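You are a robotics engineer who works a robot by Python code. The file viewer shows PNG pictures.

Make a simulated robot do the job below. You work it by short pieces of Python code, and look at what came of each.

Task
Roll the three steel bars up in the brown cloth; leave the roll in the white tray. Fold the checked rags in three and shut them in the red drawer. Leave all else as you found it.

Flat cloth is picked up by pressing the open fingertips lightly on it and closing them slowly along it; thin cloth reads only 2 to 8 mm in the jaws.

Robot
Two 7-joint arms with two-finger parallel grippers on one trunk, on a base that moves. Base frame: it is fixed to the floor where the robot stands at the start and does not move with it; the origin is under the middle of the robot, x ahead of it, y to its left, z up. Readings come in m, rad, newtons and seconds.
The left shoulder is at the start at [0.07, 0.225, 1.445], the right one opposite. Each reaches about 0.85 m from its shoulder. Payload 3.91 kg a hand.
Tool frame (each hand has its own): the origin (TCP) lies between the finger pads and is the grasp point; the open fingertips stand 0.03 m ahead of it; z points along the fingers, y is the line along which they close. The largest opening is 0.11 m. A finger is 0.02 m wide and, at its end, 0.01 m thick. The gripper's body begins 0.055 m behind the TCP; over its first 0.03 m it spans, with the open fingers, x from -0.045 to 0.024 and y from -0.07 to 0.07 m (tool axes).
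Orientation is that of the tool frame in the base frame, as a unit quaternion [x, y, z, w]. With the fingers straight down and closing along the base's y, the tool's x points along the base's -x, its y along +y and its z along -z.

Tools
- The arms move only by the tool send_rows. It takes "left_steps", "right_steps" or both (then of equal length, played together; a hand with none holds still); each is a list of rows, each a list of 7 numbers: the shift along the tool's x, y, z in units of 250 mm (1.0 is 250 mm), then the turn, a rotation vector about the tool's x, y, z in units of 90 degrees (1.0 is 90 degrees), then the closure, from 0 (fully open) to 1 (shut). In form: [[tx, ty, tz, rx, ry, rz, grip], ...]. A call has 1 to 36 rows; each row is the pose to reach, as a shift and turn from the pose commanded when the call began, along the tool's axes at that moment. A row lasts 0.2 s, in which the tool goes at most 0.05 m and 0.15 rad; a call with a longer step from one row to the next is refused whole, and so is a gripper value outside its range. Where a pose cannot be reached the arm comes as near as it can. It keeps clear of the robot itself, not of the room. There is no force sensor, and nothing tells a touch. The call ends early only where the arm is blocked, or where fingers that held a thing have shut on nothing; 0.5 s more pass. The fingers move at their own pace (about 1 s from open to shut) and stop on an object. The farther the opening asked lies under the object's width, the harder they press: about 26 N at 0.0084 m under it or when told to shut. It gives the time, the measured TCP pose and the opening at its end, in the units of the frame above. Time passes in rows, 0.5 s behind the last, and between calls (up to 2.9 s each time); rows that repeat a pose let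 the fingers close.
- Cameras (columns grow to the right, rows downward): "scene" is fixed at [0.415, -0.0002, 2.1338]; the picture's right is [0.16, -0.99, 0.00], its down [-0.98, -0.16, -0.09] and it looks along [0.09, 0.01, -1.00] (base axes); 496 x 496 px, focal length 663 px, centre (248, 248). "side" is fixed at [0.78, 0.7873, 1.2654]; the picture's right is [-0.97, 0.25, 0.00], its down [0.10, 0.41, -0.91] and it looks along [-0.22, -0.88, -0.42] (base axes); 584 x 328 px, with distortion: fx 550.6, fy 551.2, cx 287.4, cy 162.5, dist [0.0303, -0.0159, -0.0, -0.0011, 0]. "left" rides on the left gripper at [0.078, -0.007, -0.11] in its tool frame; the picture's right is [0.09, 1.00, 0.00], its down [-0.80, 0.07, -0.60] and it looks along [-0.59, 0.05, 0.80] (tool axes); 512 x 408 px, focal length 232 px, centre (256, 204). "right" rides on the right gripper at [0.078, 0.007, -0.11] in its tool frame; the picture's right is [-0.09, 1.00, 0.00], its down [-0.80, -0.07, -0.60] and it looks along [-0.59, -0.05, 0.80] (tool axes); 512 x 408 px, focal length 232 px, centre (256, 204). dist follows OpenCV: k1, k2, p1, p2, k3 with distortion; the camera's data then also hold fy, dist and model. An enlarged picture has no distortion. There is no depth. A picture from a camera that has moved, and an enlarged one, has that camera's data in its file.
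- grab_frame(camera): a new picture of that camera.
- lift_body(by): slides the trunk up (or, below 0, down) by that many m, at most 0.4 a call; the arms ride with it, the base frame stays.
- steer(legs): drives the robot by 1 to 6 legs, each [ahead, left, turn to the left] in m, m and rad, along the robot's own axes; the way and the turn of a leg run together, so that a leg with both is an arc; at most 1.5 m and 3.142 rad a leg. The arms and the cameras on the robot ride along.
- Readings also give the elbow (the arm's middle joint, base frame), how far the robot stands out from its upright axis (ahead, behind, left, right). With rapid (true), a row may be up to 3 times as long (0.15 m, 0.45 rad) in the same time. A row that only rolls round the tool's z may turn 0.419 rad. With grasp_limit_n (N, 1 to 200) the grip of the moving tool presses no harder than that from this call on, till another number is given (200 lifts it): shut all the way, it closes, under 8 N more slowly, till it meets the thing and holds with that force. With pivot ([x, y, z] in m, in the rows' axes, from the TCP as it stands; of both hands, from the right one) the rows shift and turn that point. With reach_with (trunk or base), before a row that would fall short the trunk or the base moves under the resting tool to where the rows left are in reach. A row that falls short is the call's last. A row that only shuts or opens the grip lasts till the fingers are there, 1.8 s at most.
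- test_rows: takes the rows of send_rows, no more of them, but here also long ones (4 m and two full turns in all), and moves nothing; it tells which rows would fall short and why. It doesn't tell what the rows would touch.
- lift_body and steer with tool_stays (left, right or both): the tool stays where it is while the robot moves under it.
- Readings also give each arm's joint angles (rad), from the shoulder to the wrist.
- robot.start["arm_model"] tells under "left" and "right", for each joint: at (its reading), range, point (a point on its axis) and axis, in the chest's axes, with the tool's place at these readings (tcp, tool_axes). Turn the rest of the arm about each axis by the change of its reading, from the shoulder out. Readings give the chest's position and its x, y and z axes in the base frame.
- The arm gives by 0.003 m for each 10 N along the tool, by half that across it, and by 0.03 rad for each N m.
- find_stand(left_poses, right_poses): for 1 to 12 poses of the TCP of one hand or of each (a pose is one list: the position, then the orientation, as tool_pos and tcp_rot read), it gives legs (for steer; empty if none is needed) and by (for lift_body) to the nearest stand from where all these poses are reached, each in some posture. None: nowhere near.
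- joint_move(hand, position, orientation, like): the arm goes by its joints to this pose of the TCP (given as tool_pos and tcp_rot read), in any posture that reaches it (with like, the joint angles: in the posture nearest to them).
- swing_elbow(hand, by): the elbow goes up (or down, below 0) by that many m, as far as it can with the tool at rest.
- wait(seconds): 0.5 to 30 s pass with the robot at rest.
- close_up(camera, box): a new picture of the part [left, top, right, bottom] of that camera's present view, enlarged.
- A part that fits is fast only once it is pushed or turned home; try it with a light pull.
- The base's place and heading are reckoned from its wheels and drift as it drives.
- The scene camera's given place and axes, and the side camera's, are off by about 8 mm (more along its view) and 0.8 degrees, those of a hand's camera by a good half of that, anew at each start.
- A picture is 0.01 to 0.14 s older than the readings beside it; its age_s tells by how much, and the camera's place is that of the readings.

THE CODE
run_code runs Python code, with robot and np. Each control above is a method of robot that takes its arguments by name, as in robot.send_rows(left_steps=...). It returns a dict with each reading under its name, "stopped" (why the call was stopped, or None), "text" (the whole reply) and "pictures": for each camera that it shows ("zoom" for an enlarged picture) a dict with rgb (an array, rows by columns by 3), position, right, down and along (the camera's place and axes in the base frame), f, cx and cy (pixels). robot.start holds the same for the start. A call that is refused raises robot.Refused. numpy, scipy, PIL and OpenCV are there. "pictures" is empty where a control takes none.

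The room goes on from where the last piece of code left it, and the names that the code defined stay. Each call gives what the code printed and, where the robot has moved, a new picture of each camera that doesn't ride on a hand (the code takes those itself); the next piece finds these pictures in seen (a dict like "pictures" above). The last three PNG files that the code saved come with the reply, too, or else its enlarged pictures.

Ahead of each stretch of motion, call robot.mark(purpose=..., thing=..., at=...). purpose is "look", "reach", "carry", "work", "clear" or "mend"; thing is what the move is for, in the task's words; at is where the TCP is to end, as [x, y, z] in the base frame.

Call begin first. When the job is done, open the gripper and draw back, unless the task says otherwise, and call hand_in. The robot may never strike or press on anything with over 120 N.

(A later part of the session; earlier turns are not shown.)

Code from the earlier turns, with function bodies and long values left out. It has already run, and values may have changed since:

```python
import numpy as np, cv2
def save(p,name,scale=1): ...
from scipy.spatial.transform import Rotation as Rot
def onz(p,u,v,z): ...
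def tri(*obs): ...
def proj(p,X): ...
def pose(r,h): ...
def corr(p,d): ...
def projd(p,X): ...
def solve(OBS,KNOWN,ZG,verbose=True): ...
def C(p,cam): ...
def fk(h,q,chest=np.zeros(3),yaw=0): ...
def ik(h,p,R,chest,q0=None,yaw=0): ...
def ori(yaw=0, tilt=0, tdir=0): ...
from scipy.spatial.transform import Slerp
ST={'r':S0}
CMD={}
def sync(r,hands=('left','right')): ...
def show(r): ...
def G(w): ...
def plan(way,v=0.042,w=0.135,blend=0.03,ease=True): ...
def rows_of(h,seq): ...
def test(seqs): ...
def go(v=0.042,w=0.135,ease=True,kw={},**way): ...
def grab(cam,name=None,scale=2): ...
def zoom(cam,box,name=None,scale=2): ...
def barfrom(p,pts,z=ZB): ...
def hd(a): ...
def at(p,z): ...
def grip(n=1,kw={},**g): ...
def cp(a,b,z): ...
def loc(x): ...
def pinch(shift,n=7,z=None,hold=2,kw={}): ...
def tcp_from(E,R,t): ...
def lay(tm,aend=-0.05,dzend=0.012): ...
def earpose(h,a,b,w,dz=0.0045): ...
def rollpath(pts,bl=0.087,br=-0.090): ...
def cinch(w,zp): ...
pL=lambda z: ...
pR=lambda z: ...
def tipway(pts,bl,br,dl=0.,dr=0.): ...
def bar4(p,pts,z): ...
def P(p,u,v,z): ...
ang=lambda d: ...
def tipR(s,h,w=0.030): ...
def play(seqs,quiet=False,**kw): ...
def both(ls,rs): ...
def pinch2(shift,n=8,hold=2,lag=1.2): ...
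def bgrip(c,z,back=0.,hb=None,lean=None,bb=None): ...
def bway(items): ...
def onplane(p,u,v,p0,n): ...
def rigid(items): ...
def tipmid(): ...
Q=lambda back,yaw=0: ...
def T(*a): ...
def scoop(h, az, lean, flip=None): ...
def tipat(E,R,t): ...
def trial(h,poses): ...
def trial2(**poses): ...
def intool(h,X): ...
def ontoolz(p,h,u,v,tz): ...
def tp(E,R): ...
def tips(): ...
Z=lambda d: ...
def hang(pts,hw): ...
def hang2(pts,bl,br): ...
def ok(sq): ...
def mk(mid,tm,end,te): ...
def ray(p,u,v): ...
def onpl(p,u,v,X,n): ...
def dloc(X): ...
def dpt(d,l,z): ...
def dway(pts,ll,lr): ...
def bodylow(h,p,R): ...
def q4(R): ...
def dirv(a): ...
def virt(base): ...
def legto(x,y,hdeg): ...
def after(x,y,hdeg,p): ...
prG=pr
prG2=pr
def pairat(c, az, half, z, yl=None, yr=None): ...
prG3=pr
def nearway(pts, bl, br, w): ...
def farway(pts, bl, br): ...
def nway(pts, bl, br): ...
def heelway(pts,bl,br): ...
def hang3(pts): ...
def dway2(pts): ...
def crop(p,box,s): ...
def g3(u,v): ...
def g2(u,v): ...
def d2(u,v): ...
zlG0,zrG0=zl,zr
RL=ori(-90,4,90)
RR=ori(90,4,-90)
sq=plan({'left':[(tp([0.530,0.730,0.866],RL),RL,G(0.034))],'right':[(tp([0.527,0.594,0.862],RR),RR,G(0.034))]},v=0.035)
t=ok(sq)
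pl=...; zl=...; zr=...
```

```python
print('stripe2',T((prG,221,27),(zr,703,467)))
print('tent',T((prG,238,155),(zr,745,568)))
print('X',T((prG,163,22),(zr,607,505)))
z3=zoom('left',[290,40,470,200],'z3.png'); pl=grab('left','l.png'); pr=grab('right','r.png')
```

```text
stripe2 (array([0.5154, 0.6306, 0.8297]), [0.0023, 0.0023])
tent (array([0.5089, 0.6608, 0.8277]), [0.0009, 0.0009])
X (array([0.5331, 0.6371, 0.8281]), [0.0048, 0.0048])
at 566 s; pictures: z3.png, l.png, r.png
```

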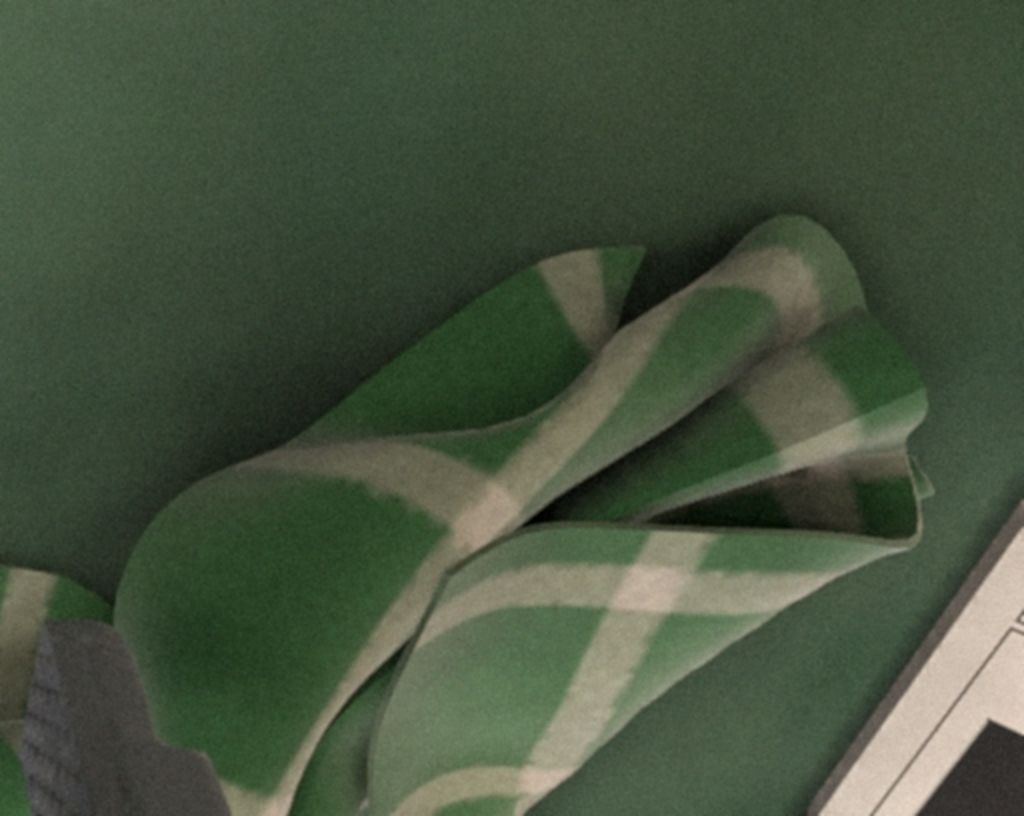

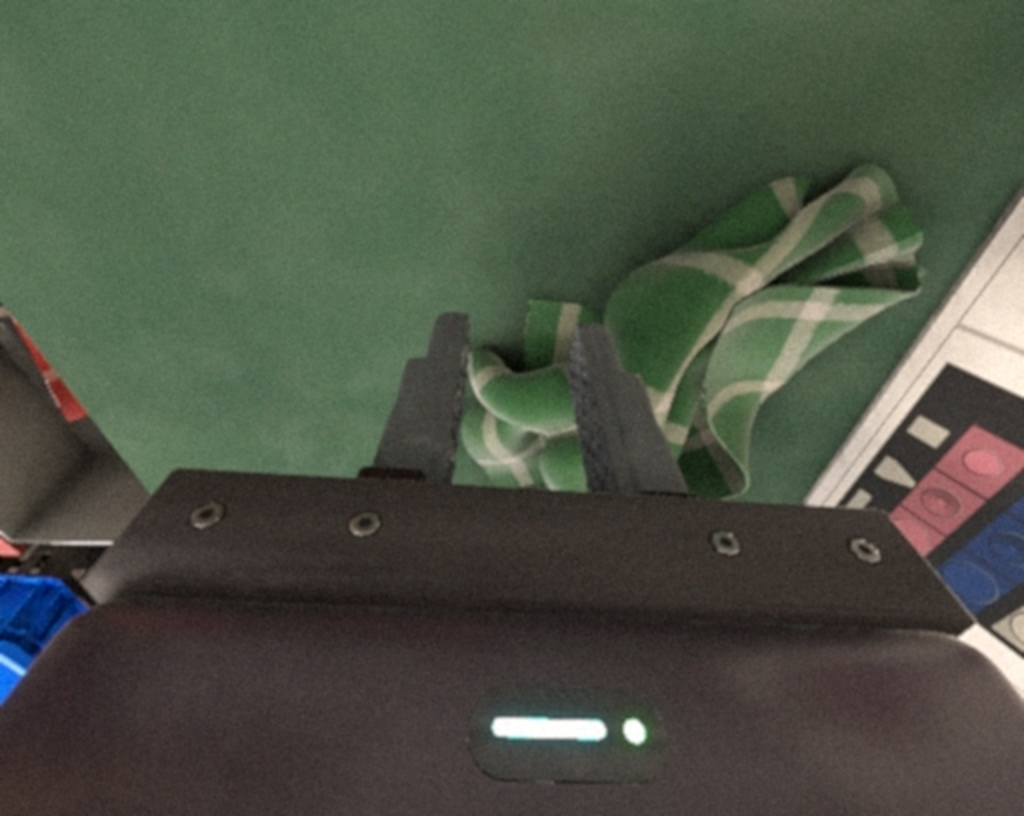

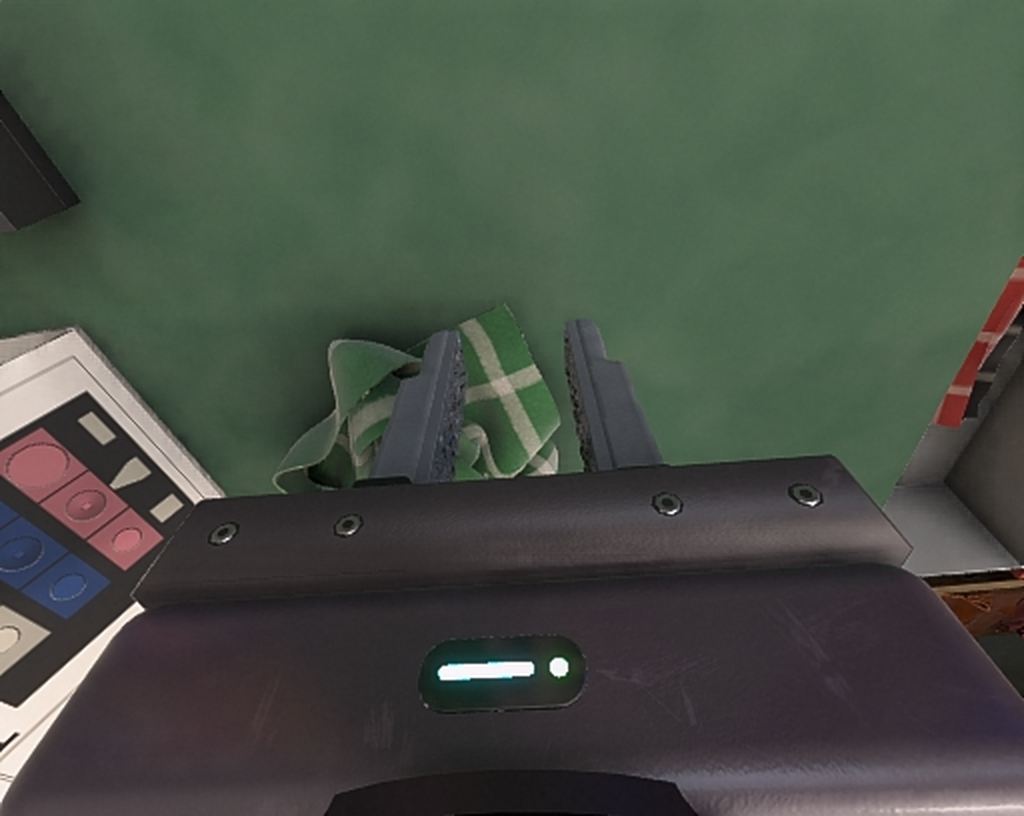

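```python
z3G=z3
print('A',T((z3,447,571),(prG2,829,85)),T((z3,447,571),(prG2,829,85),(prG,56,139),(prG3,357,141)))
im=crop(prG2,(330,0,512,130),6); im.save('c1.png')
im=crop(prG3,(130,0,260,100),8); im.save('c2.png')
z4=zoom('left',[340,110,440,190],'z4.png')
```

```text
A (array([0.598 , 0.7454, 0.8584]), [0.0016, 0.0016]) (array([0.6072, 0.721 , 0.8001]), [0.0201, 0.0109, 0.0332, 0.0298])
at 566 s; pictures: c1.png, c2.png, z4.png
```

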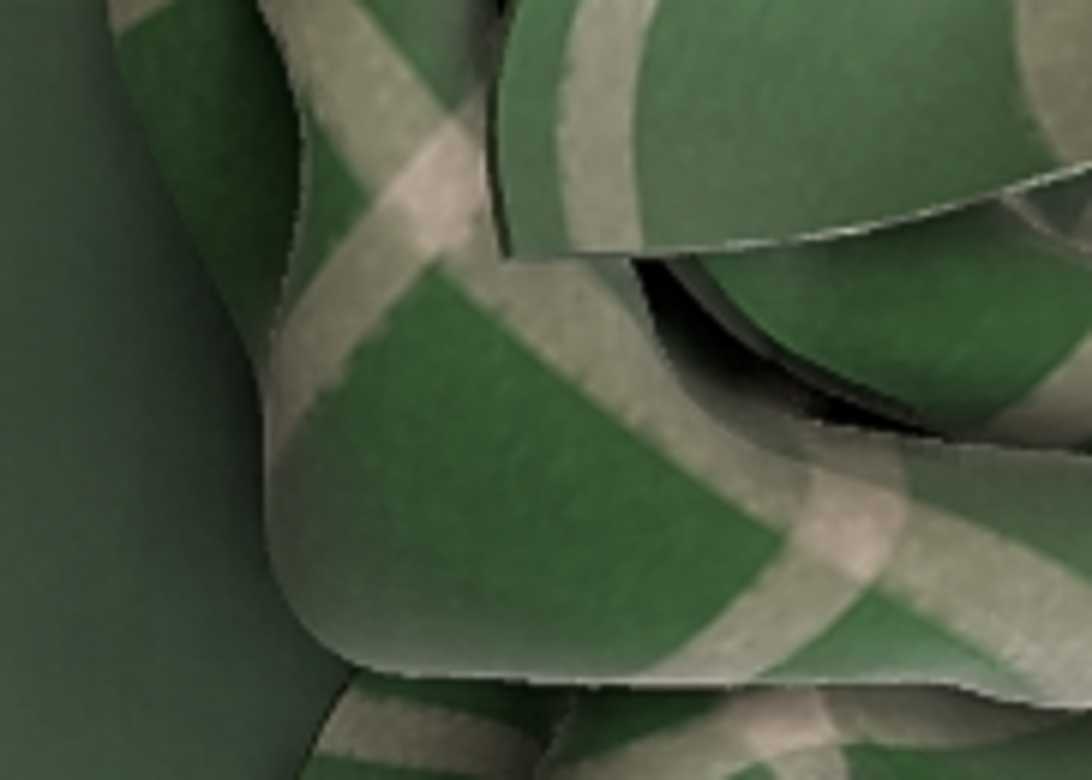

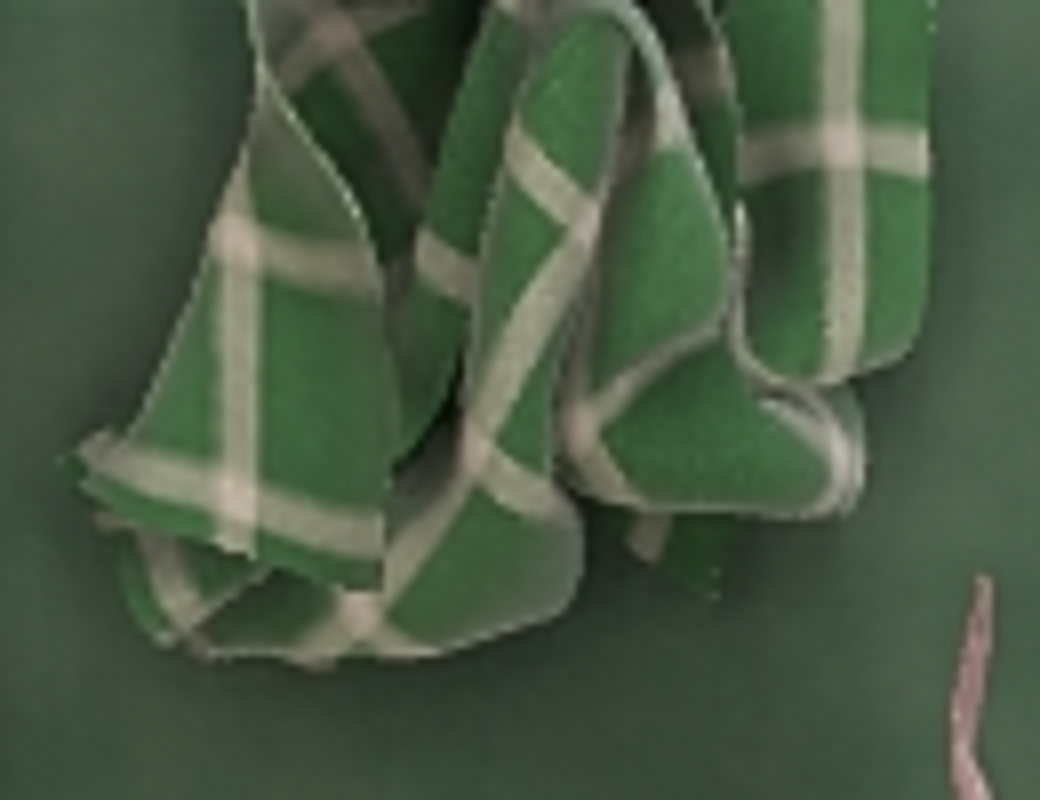

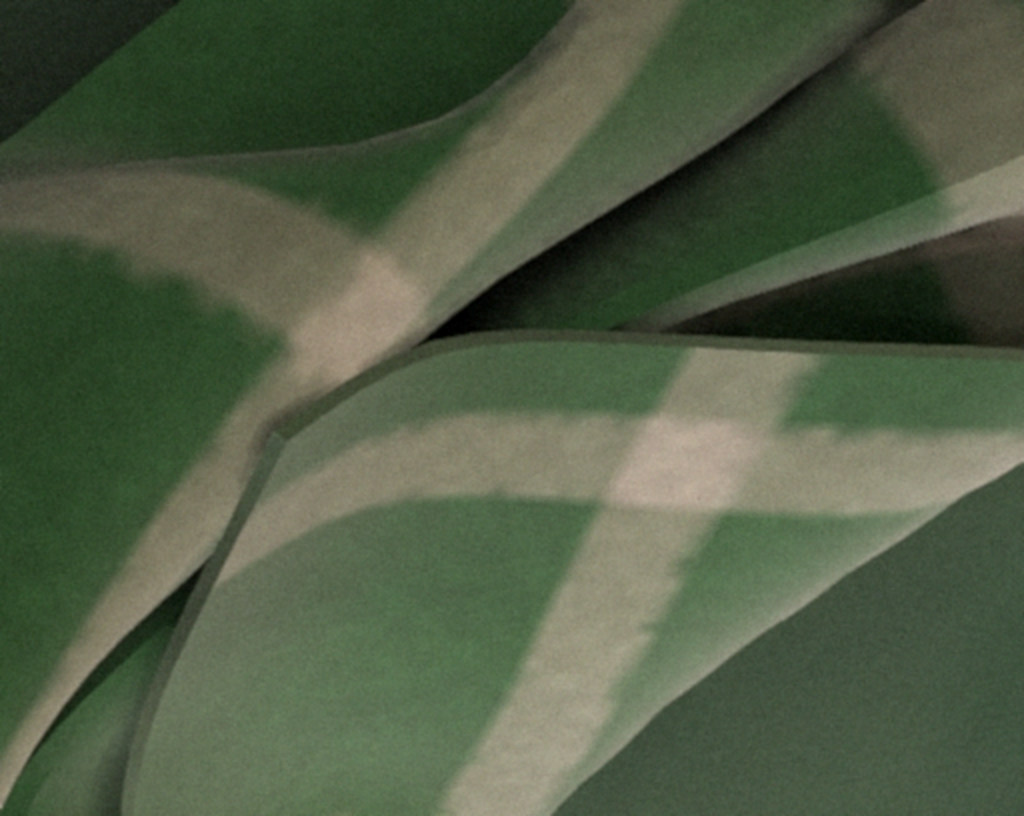

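```python
c2=lambda u,v:(prG3,2*(130+u/8),2*(v/8))
c1=lambda u,v:(prG2,2*(330+u/6),2*(v/6))
print('A',T((z4,277,433),c2(382,592)),T((z4,277,433),c1(508,258)))
print('edge stripe',T((z4,695,342),c2(254,556)),T((z4,820,346),c2(218,545)))
print('X',T((z4,695,465),c2(238,497)))
print('bigX',T((z4,355,320),c2(360,615)),T((z4,355,320),c1(440,185)))
print('long stripe',T((z4,215,580),c1(640,250)),T((z4,243,510),c1(572,253)))
print('edge end',T((z3,915,545),c2(78,478)))
print('ridge end',T((z3,790,260),c2(185,625)))
print('2nd ridge X',T((z3,820,445),c2(150,535)))
for u,v in ((420,345),(520,333),(620,336)):
    print([P(z4,u,v,z).round(4) for z in (0.85,0.855,0.86,0.865)])
print(np.round(z4['position'],4))
```

```text
A (array([0.5983, 0.7454, 0.8557]), [0.0005, 0.0005]) (array([0.5978, 0.7452, 0.8586]), [0.0015, 0.0015])
edge stripe (array([0.627 , 0.7508, 0.8486]), [0.0004, 0.0004]) (array([0.6345, 0.7516, 0.8494]), [0.0005, 0.0005])
X (array([0.6326, 0.7413, 0.847 ]), [0.0006, 0.0006])
bigX (array([0.6022, 0.7522, 0.8527]), [0.0001, 0.0001]) (array([0.6021, 0.7512, 0.8541]), [0.0015, 0.0015])
long stripe (array([0.6   , 0.7324, 0.8552]), [0.0016, 0.0016]) (array([0.599 , 0.7386, 0.8564]), [0.0014, 0.0014])
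edge end (array([0.6647, 0.7508, 0.8464]), [0.0002, 0.0002])
ridge end (array([0.6474, 0.778 , 0.8194]), [0.0004, 0.0004])
2nd ridge X (array([0.6529, 0.7588, 0.8352]), [0.0004, 0.0004])
[array([0.6088, 0.7497, 0.85  ]), array([0.6057, 0.7519, 0.855 ]), array([0.6027, 0.7541, 0.86  ]), array([0.5996, 0.7563, 0.865 ])]
[array([0.6148, 0.7511, 0.85  ]), array([0.6116, 0.7533, 0.855 ]), array([0.6083, 0.7554, 0.86  ]), array([0.6051, 0.7575, 0.865 ])]
[array([0.6214, 0.7515, 0.85  ]), array([0.6179, 0.7536, 0.855 ]), array([0.6144, 0.7558, 0.86  ]), array([0.6109, 0.7579, 0.865 ])]
[0.5212 0.8129 0.9941]
at 566 s; pictures: none, as the robot has not moved
```

```python
RS=ori(0,56,90); wS=0.028
Es=lambda E,w=wS,R=RS: tcp_from(E,R,[0,w/2,0.03])
Rm=Slerp([0,1],Rot.concatenate([CMD['left'][1],RS]))(0.55)
sq=plan({'left':[([0.575,0.790,0.915],Rm,G(wS)),(Es([0.629,0.772,0.857]),RS,G(wS))]},v=0.035)
print(ok(sq))
for p,R,g in sq['left'][::2]+sq['left'][-1:]:
    print(p.round(3),'tips',[(p+R.apply([0,s*0.024,0.03])).round(3) for s in (1,-1)],'body z',min((p+R.apply([x,y,-0.055]))[2] for x in (-0.045,0.024) for y in (-0.07,0.07)).round(3))
# later poses
RV=ori(-90,0,0)
sq2=plan({'left':[(Es([0.629,0.772,0.857]),RS,G(wS)),(Es([0.617,0.738,0.85]),RS,G(wS)),([0.56,0.75,1.0],ori(-30,25,90),None),([0.47,0.72,1.23],RV,None)]},v=0.15,w=0.4)
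print(ok(sq2))
```

```text
left hand would fall short: row 13, 14, 15 (row 13: the arm is stretched; short by 0.005 m and 0.052 rad; the last pose is in reach with the trunk moved by -0.15 m; with 
[0.532 0.735 0.897] tips [array([0.555, 0.733, 0.866]), array([0.507, 0.731, 0.867])] body z 0.948
[0.543 0.749 0.901] tips [array([0.563, 0.748, 0.869]), array([0.517, 0.738, 0.875])] body z 0.941
[0.555 0.765 0.907] tips [array([0.572, 0.764, 0.872]), array([0.53 , 0.746, 0.886])] body z 0.933
[0.568 0.781 0.912] tips [array([0.58 , 0.779, 0.875]), array([0.544, 0.755, 0.896])] body z 0.924
[0.583 0.79  0.911] tips [array([0.591, 0.787, 0.873]), array([0.564, 0.758, 0.901])] body z 0.909
[0.601 0.79  0.901] tips [array([0.605, 0.784, 0.863]), array([0.589, 0.753, 0.896])] body z 0.887
[0.619 0.789 0.891] tips [array([0.62 , 0.78 , 0.854]), array([0.614, 0.751, 0.892])] body z 0.867
[0.629 0.789 0.885] tips [array([0.629, 0.778, 0.849]), array([0.629, 0.751, 0.889])] body z 0.858
[0.629 0.789 0.885] tips [array([0.629, 0.778, 0.849]), array([0.629, 0.751, 0.889])] body z 0.858
ok 12
at 566 s; pictures: scene, side
```

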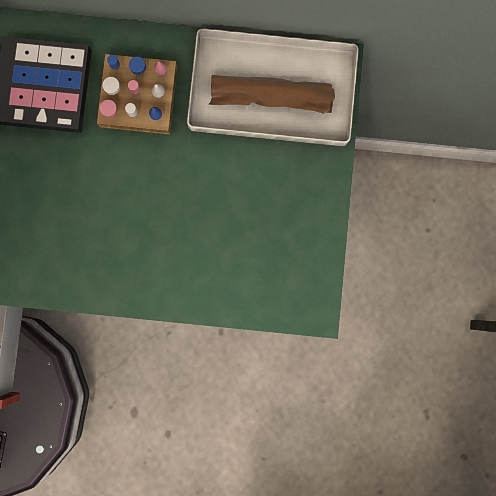

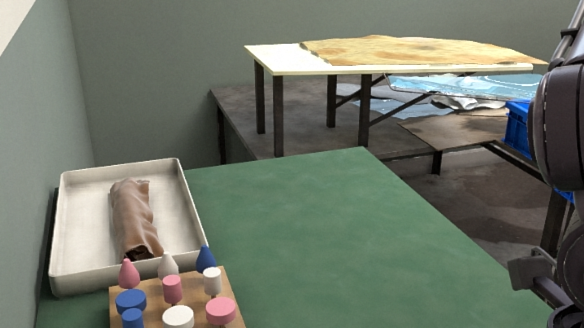

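```python
for az,ln in ((100,56),(105,56),(110,56),(105,52)):
    RS=scoop('left',az,ln)
    Rm=Slerp([0,1],Rot.concatenate([CMD['left'][1],RS]))(0.55)
    sq=plan({'left':[([0.570,0.788,0.915],Rm,G(wS)),(Es([0.625,0.772,0.857],wS,RS),RS,G(wS)),(Es([0.630,0.752,0.841],wS,RS),RS,G(wS)),(Es([0.629,0.742,0.842],wS,RS),RS,G(wS)),(Es([0.619,0.738,0.85],wS,RS),RS,G(wS))]},v=0.035)
    print(az,ln,ok(sq))
```

```text
100 56 ok 18
105 56 ok 18
110 56 ok 19
105 52 ok 18
at 566 s; pictures: scene, side
```

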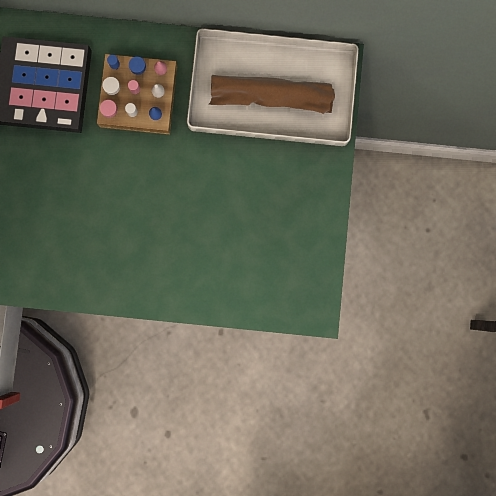

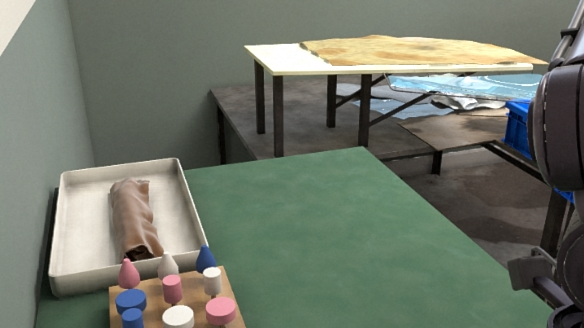

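```python
RS=scoop('left',102,56)
Rm=Slerp([0,1],Rot.concatenate([CMD['left'][1],RS]))(0.55)
sq=plan({'left':[([0.572,0.788,0.915],Rm,G(wS)),(Es([0.626,0.770,0.856],wS,RS),RS,G(wS))]},v=0.035)
robot.mark(purpose='reach',thing='green checked rag',at=sq['left'][-1][0].round(3).tolist())
r=play(sq)
pl=grab('left','l.png'); zl=zoom('left',[130,80,350,255],'zl.png')
```

```text
stopped: None t 569.5 base [0.0029, 0.6629, -0.004] chest [0.0116, 0.6657, 1.3744]
left [0.6241 0.7891 0.8824] err [ 0.0016  0.0024 -0.002 ] rot [-0.1  0.1  0. ] w 0.0299 q [ 0.99  0.24 -1.48  0.28 -0.76  0.86  1.87]
right [0.5271 0.593  0.8926] err [0.0001 0.0011 0.0007] rot [-0.2 -0.1 -0. ] w 0.0345 q [ 1.16  0.28 -1.63  1.08 -1.17 -0.22  0.75]
at 570 s; pictures: scene, side, l.png, zl.png
```

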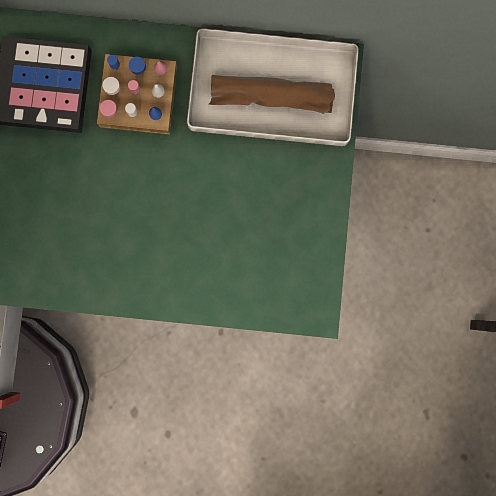

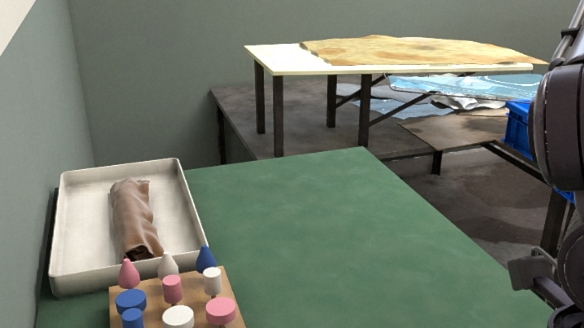

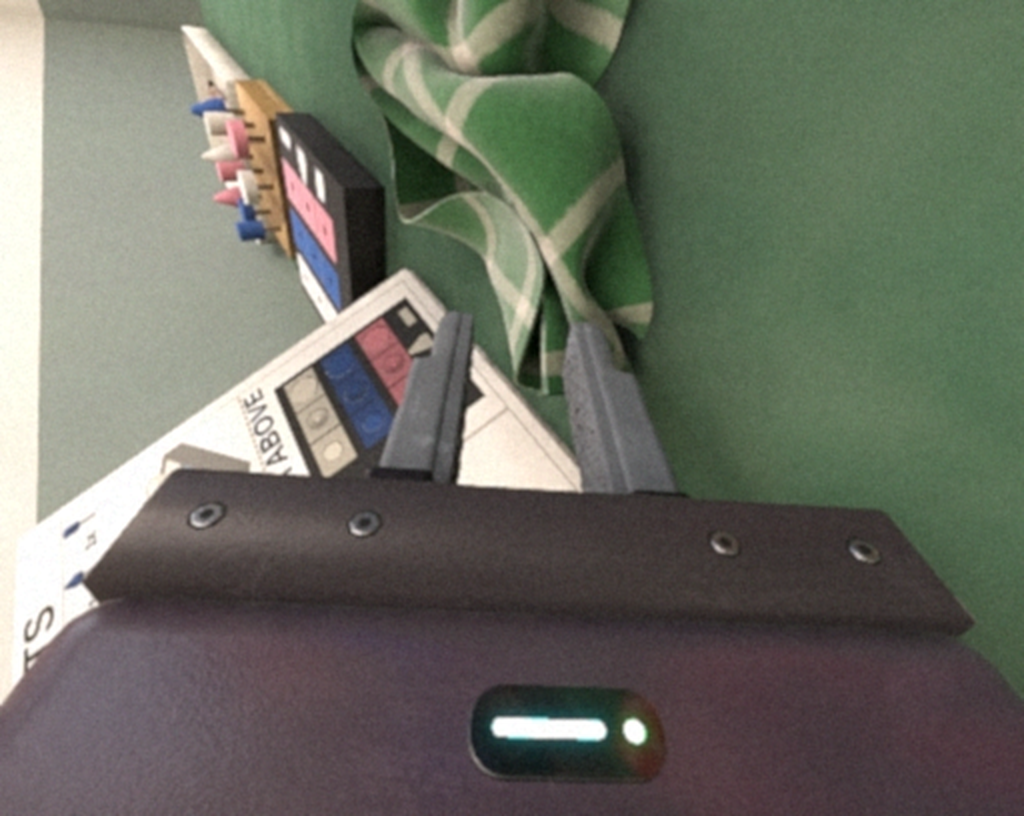

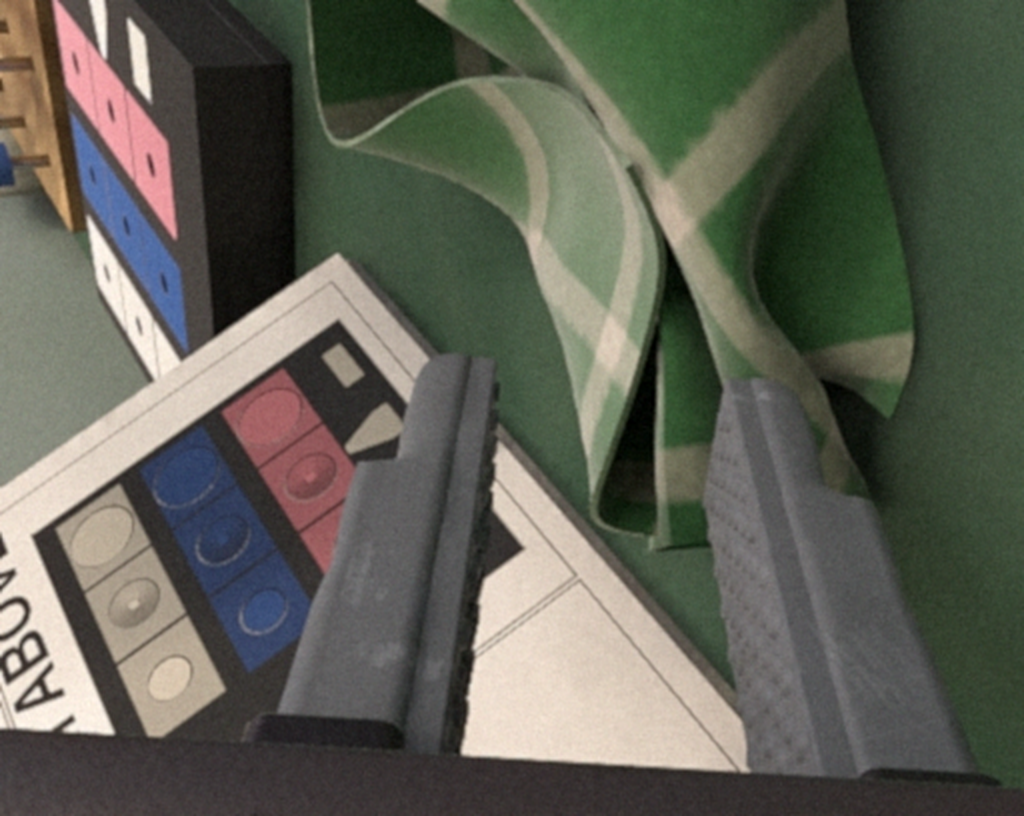

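```python
zlG2=zl
print('A',T((z4,277,433),(zl,631,168)))
print('edge stripe',T((z4,695,342),(zl,647,345)),T((z4,820,346),(zl,635,388)))
print('X',T((z4,695,465),(zl,612,350)))
print('bigX',T((z4,355,320),(zl,675,212)))
print('edge end',T((z3,915,545),(zl,594,515)))
print('2nd ridge',T((z3,820,440),(zl,660,470)))
for x in (0.61,0.62,0.63,0.64):
    print(x,'edge',[onpl(zl,u,v,np.array([x,0,0]),np.array([1.,0,0])).round(4) for u,v in ((662,255),(655,315))],'2nd',onpl(zl,660,340,np.array([x,0,0]),np.array([1.,0,0])).round(4),'ridge',[onpl(zl,u,v,np.array([x,0,0]),np.array([1.,0,0])).round(4) for u,v in ((695,300),(722,380))])
z5=zoom('left',[245,105,315,205],'z5.png')
p,R=pose(ST['r'],'left'); print((p+R.apply([0,0.015,0.03])).round(4))
```

```text
A (array([0.6   , 0.7454, 0.8555]), [0.0009, 0.0009])
edge stripe (array([0.6272, 0.7511, 0.849 ]), [0.0, 0.0]) (array([0.6349, 0.7518, 0.8495]), [0.0001, 0.0001])
X (array([0.6344, 0.7415, 0.8468]), [0.0009, 0.0009])
bigX (array([0.6038, 0.7516, 0.8513]), [0.0006, 0.0006])
edge end (array([0.6605, 0.753 , 0.8514]), [0.0004, 0.0004])
2nd ridge (array([0.6387, 0.7656, 0.8528]), [0.0004, 0.0004])
0.61 edge [array([0.61  , 0.753 , 0.8529]), array([0.61  , 0.765 , 0.8625])] 2nd [0.61   0.7698 0.8651] ridge [array([0.61  , 0.7636, 0.8548]), array([0.61  , 0.7791, 0.862 ])]
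0.62 edge [array([0.62  , 0.7396, 0.8402]), array([0.62  , 0.7532, 0.8511])] 2nd [0.62   0.7587 0.8541] ridge [array([0.62  , 0.7516, 0.8424]), array([0.62  , 0.7692, 0.8506])]
0.63 edge [array([0.63  , 0.7261, 0.8276]), array([0.63  , 0.7414, 0.8398])] 2nd [0.63   0.7475 0.843 ] ridge [array([0.63  , 0.7396, 0.8301]), array([0.63  , 0.7593, 0.8392])]
0.64 edge [array([0.64  , 0.7127, 0.815 ]), array([0.64  , 0.7296, 0.8284])] 2nd [0.64   0.7363 0.832 ] ridge [array([0.64  , 0.7276, 0.8177]), array([0.64  , 0.7494, 0.8278])]
[0.6275 0.7729 0.8532]
at 570 s; pictures: z5.png
```

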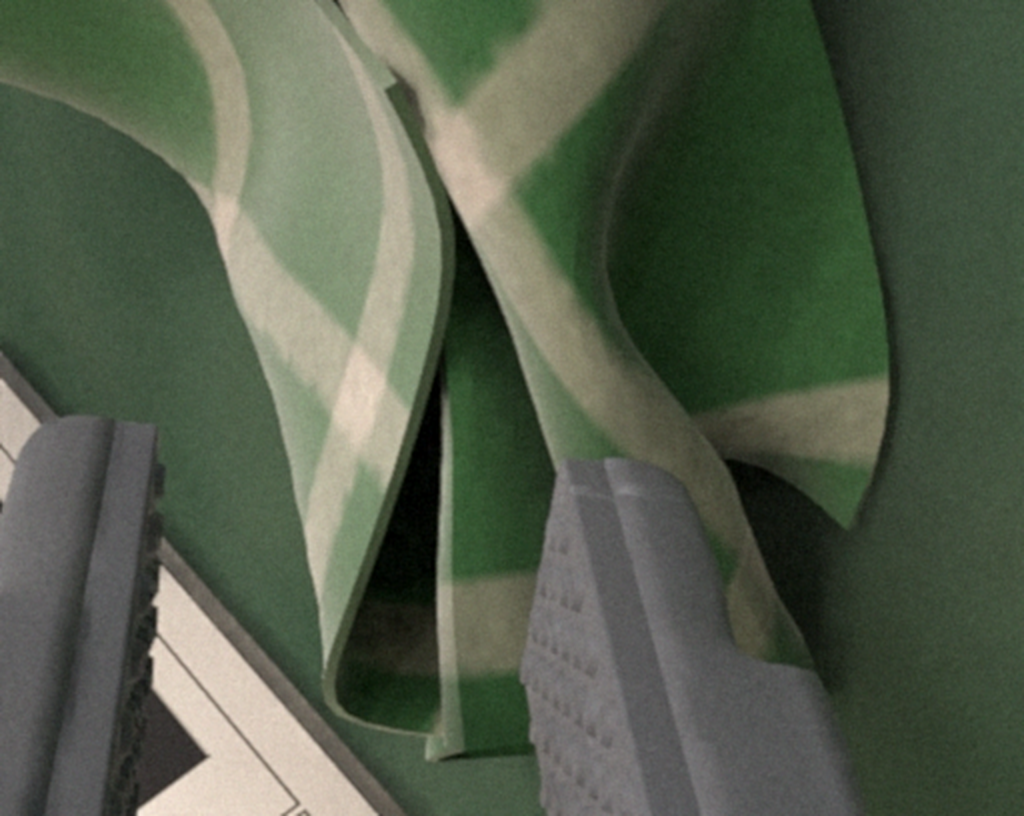

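```python
er=np.array([0.001,0.0015,-0.0012])
pts=[[0.6275,0.760,0.847],[0.6275,0.751,0.8445],[0.626,0.744,0.8465],[0.620,0.738,0.851]]
sq=plan({'left':[(Es(np.array(e)-er,wS,RS),RS,G(wS)) for e in pts]},v=0.007)
print(ok(sq))
robot.mark(purpose='reach',thing='green checked rag',at=sq['left'][-1][0].round(3).tolist())
r=play(sq)
p,R=pose(ST['r'],'left'); print((p+R.apply([0,0.015,0.03])).round(4))
zl=zoom('left',[180,105,340,235],'zl.png')
```

```text
ok 8
stopped: None t 572.1 base [0.0029, 0.6629, -0.004] chest [0.0115, 0.6656, 1.3751]
left [0.6159 0.7541 0.8807] err [0.0004 0.0009 0.0001] rot [-0. -0. -0.] w 0.0299 q [ 0.95  0.31 -1.4   0.5  -0.71  0.69  1.93]
right [0.527  0.593  0.8926] err [0.     0.0011 0.0007] rot [-0.2 -0.1 -0. ] w 0.0345 q [ 1.16  0.28 -1.63  1.08 -1.17 -0.22  0.75]
[0.6193 0.738  0.8515]
at 572 s; pictures: scene, side, zl.png
```

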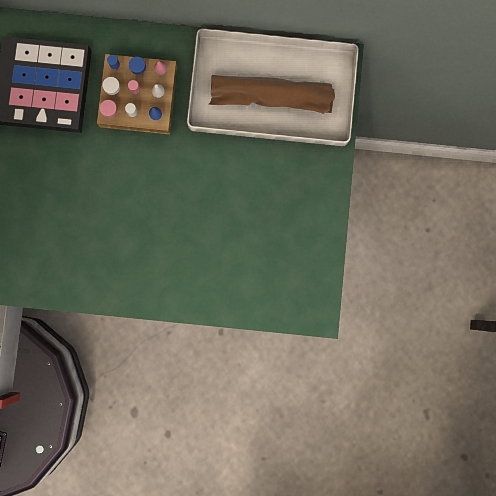

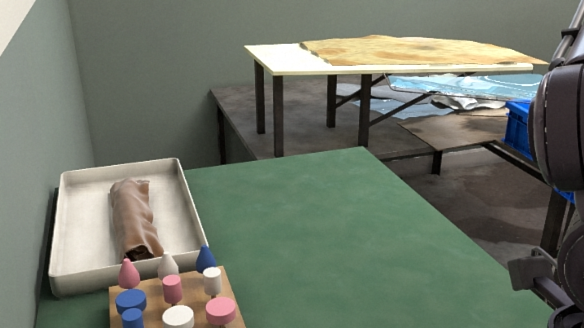

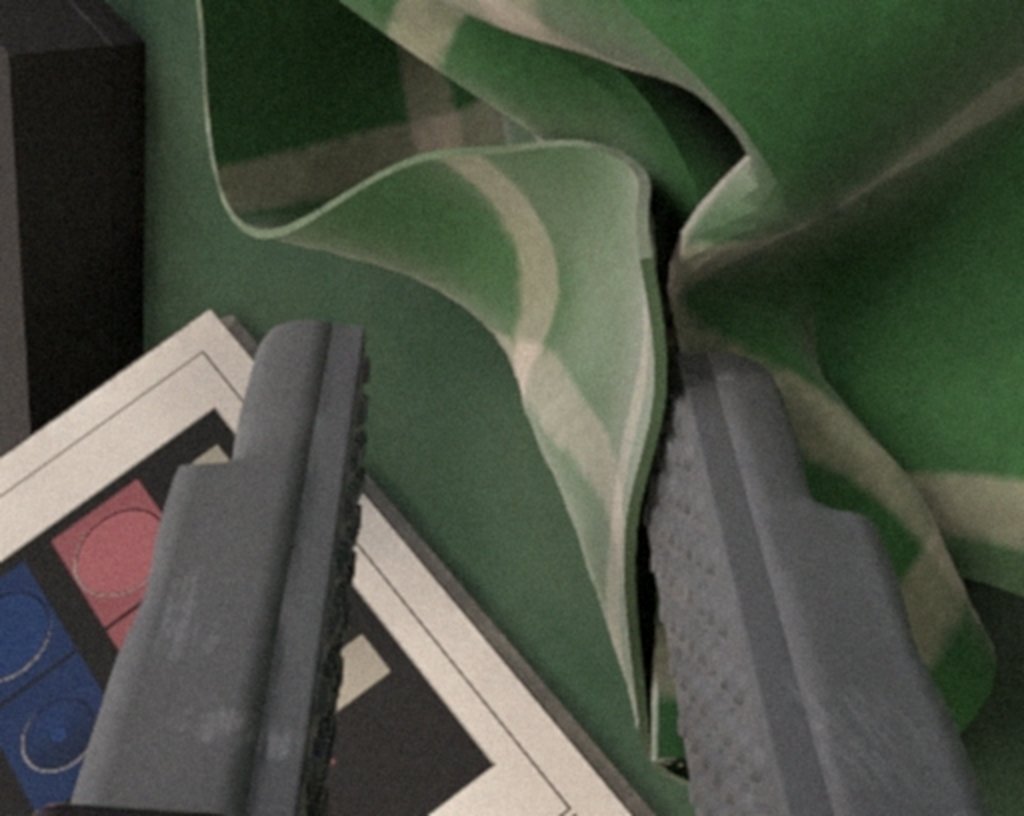

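```python
def pj(p,X):
    d=np.array(X)-np.array(p['position']); z=d@p['along']; return np.round([2*(p['cx']+p['f']*(d@p['right'])/z),2*(p['cy']+p['f']*(d@p['down'])/z)])
for X in ([0.599,0.7454,0.856],[0.6272,0.7511,0.849],[0.6349,0.7518,0.8495],[0.6344,0.7415,0.8468],[0.662,0.752,0.849]): print(X,pj(zl,X),intool('left',X))
p,R=pose(ST['r'],'left')
for x in (0.01,-0.01):
    for zz in (0.03,0.02,0.01): print('pad',x,zz,pj(zl,p+R.apply([x,0.015,zz])))
for nm,u,v,xs in (('A',646,260,(0.022,0.018,0.014)),('st1',632,490,(-0.007,-0.01,-0.013)),('st2',630,545,(-0.015,-0.018))):
    print(nm,[intool('left',onpl(zl,u,v,p+R.apply([x,0,0]),R.apply([1,0,0]))) for x in xs])
z5=zoom('left',[255,130,315,220],'z5.png'); zr=grab('right','r.png')
```

```text
[0.599, 0.7454, 0.856] [724. 330.] [0.0183 0.0177 0.018 ]
[0.6272, 0.7511, 0.849] [721. 569.] [-0.0104  0.0233  0.0221]
[0.6349, 0.7518, 0.8495] [699. 625.] [-0.0181  0.0224  0.0226]
[0.6344, 0.7415, 0.8468] [664. 551.] [-0.0155  0.0191  0.0324]
[0.662, 0.752, 0.849] [635. 774.] [-0.0447  0.0198  0.0274]
pad 0.01 0.03 [667. 351.]
pad 0.01 0.02 [677. 399.]
pad 0.01 0.01 [689. 452.]
pad -0.01 0.03 [637. 519.]
pad -0.01 0.02 [645. 571.]
pad -0.01 0.01 [654. 630.]
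A [array([0.022 , 0.0104, 0.0235]), array([0.018 , 0.0119, 0.0333]), array([0.014 , 0.0134, 0.0432])]
st1 [array([-0.007 ,  0.0141,  0.031 ]), array([-0.01  ,  0.0149,  0.036 ]), array([-0.013 ,  0.0158,  0.041 ])]
st2 [array([-0.015 ,  0.0152,  0.0324]), array([-0.018,  0.016,  0.037])]
at 572 s; pictures: z5.png, r.png
```

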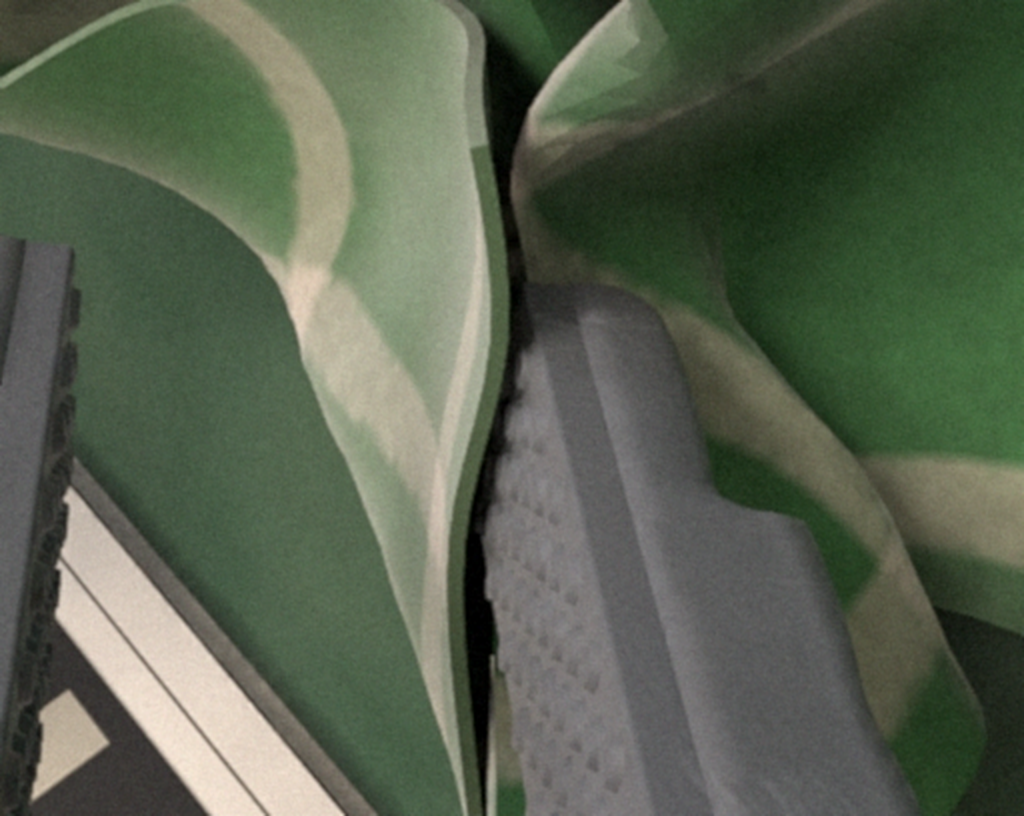

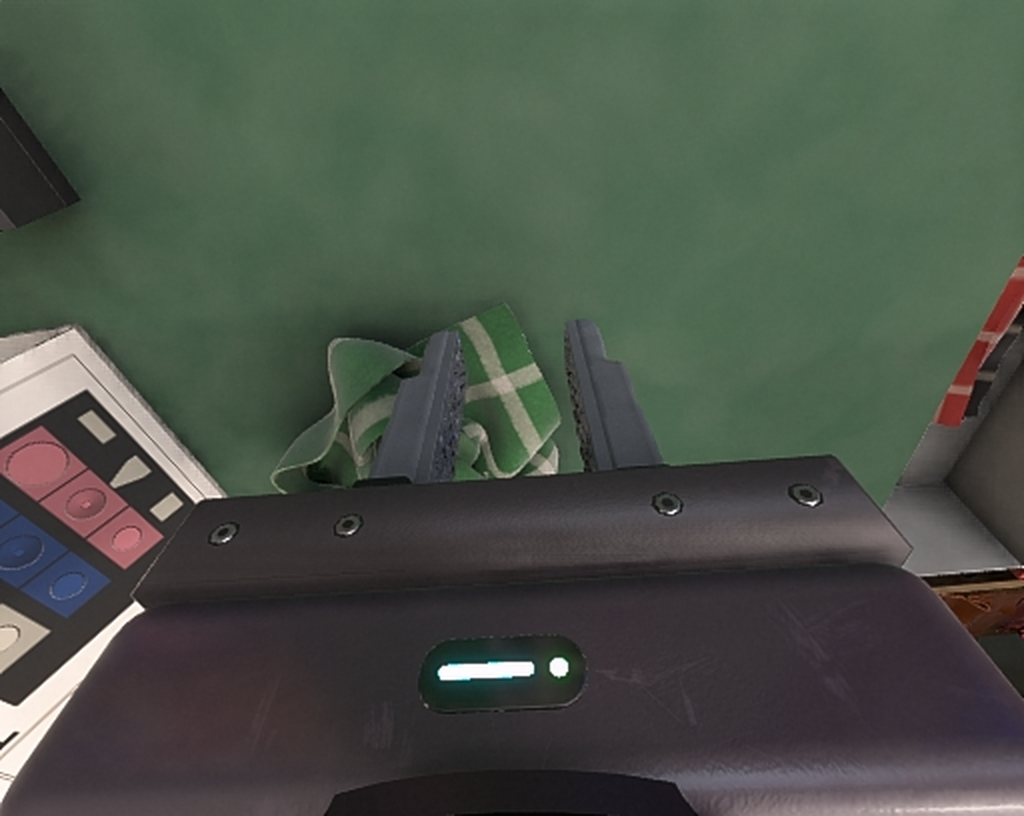

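```python
RS2=scoop('left',102,66)
RR=ori(90,35,-90)
sq=plan({'left':[(Es([0.619,0.733,0.859],wS,scoop('left',102,61)),scoop('left',102,61),G(wS)),(Es([0.619,0.725,0.869],wS,RS2),RS2,G(wS))],
         'right':[([0.535,0.595,0.915],ori(90,20,-90),None),([0.540,0.600,0.935],RR,G(0.04))]},v=0.03,w=0.09)
print(ok(sq))
robot.mark(purpose='reach',thing='green checked rag',at=sq['left'][-1][0].round(3).tolist())
r=play(sq)
zl=zoom('left',[180,105,340,235],'zl.png'); pr=grab('right','r.png')
```

```text
ok 8
stopped: None t 574.1 base [0.0029, 0.6629, -0.004] chest [0.0114, 0.665, 1.3759]
left [0.6148 0.7464 0.8947] err [0.0003 0.0002 0.0007] rot [ 0.1 -0.2 -0.3] w 0.0299 q [ 0.92  0.28 -1.39  0.42 -0.65  0.89  1.92]
right [0.5399 0.6006 0.9357] err [-0.0001  0.0006  0.0007] rot [-0.1 -0.3 -0.1] w 0.0394 q [ 1.06  0.55 -1.45  1.22 -0.93  0.17  0.56]
at 574 s; pictures: scene, side, zl.png, r.png
```

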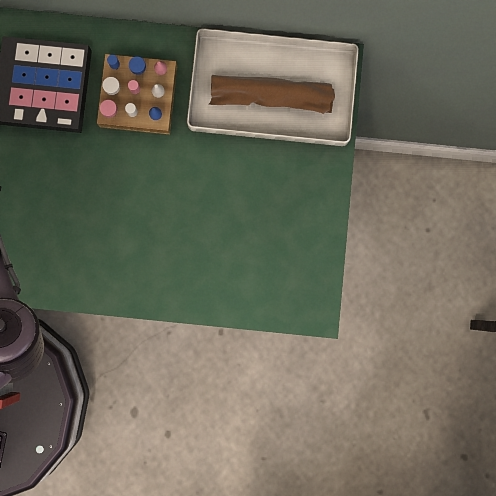

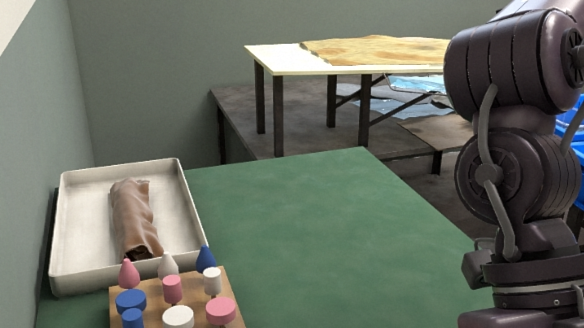

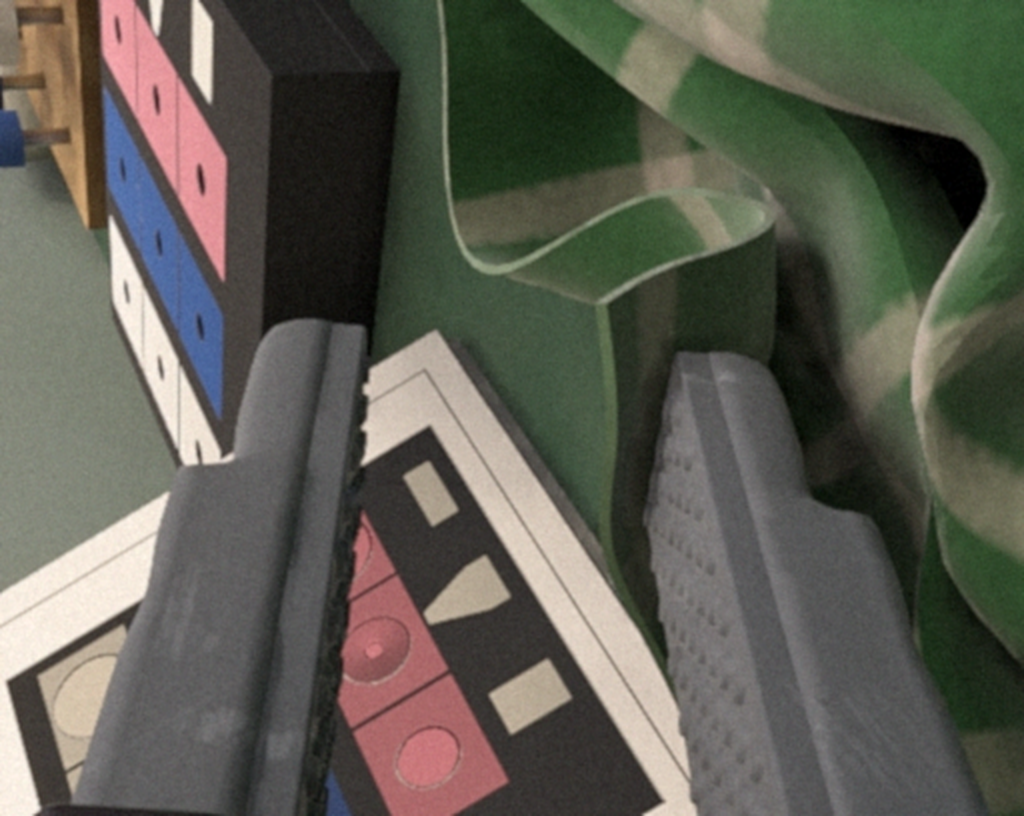

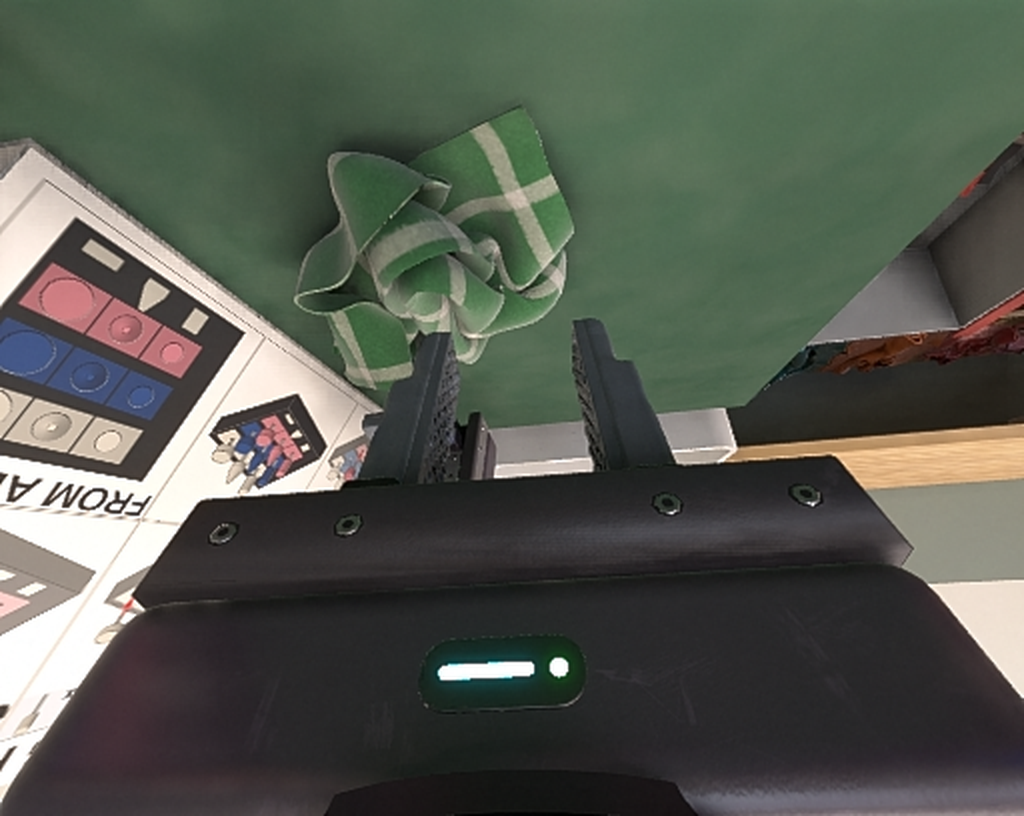

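```python
zr=zoom('right',[150,130,240,220],'zr.png')
p,R=pose(ST['r'],'left')
for nm,u,v,xs in (('A',602,304,(0.022,0.02,0.018,0.016,0.014)),('e1',606,520,(-0.005,-0.008,-0.011)),('bend',775,212,(0.02,0.015,0.01))):
    print(nm,[(intool('left',onpl(zl,u,v,p+R.apply([x,0,0]),R.apply([1,0,0]))),pj(zr,onpl(zl,u,v,p+R.apply([x,0,0]),R.apply([1,0,0])))) for x in xs])
z5=zoom('left',[245,125,325,225],'z5.png')
```

```text
A [(array([0.022 , 0.0057, 0.0131]), array([708., 630.])), (array([0.02  , 0.0062, 0.0176]), array([682., 606.])), (array([0.018 , 0.0068, 0.0221]), array([655., 582.])), (array([0.016 , 0.0073, 0.0266]), array([627., 558.])), (array([0.014 , 0.0079, 0.0311]), array([599., 533.]))]
e1 [(array([-0.005 ,  0.0103,  0.0215]), array([506., 592.])), (array([-0.008 ,  0.011 ,  0.0262]), array([471., 567.])), (array([-0.011 ,  0.0117,  0.031 ]), array([435., 542.]))]
bend [(array([0.02  , 0.0261, 0.0443]), array([627., 355.])), (array([0.015 , 0.0293, 0.058 ]), array([550., 263.])), (array([0.01  , 0.0326, 0.0718]), array([469., 166.]))]
at 574 s; pictures: zr.png, z5.png
```

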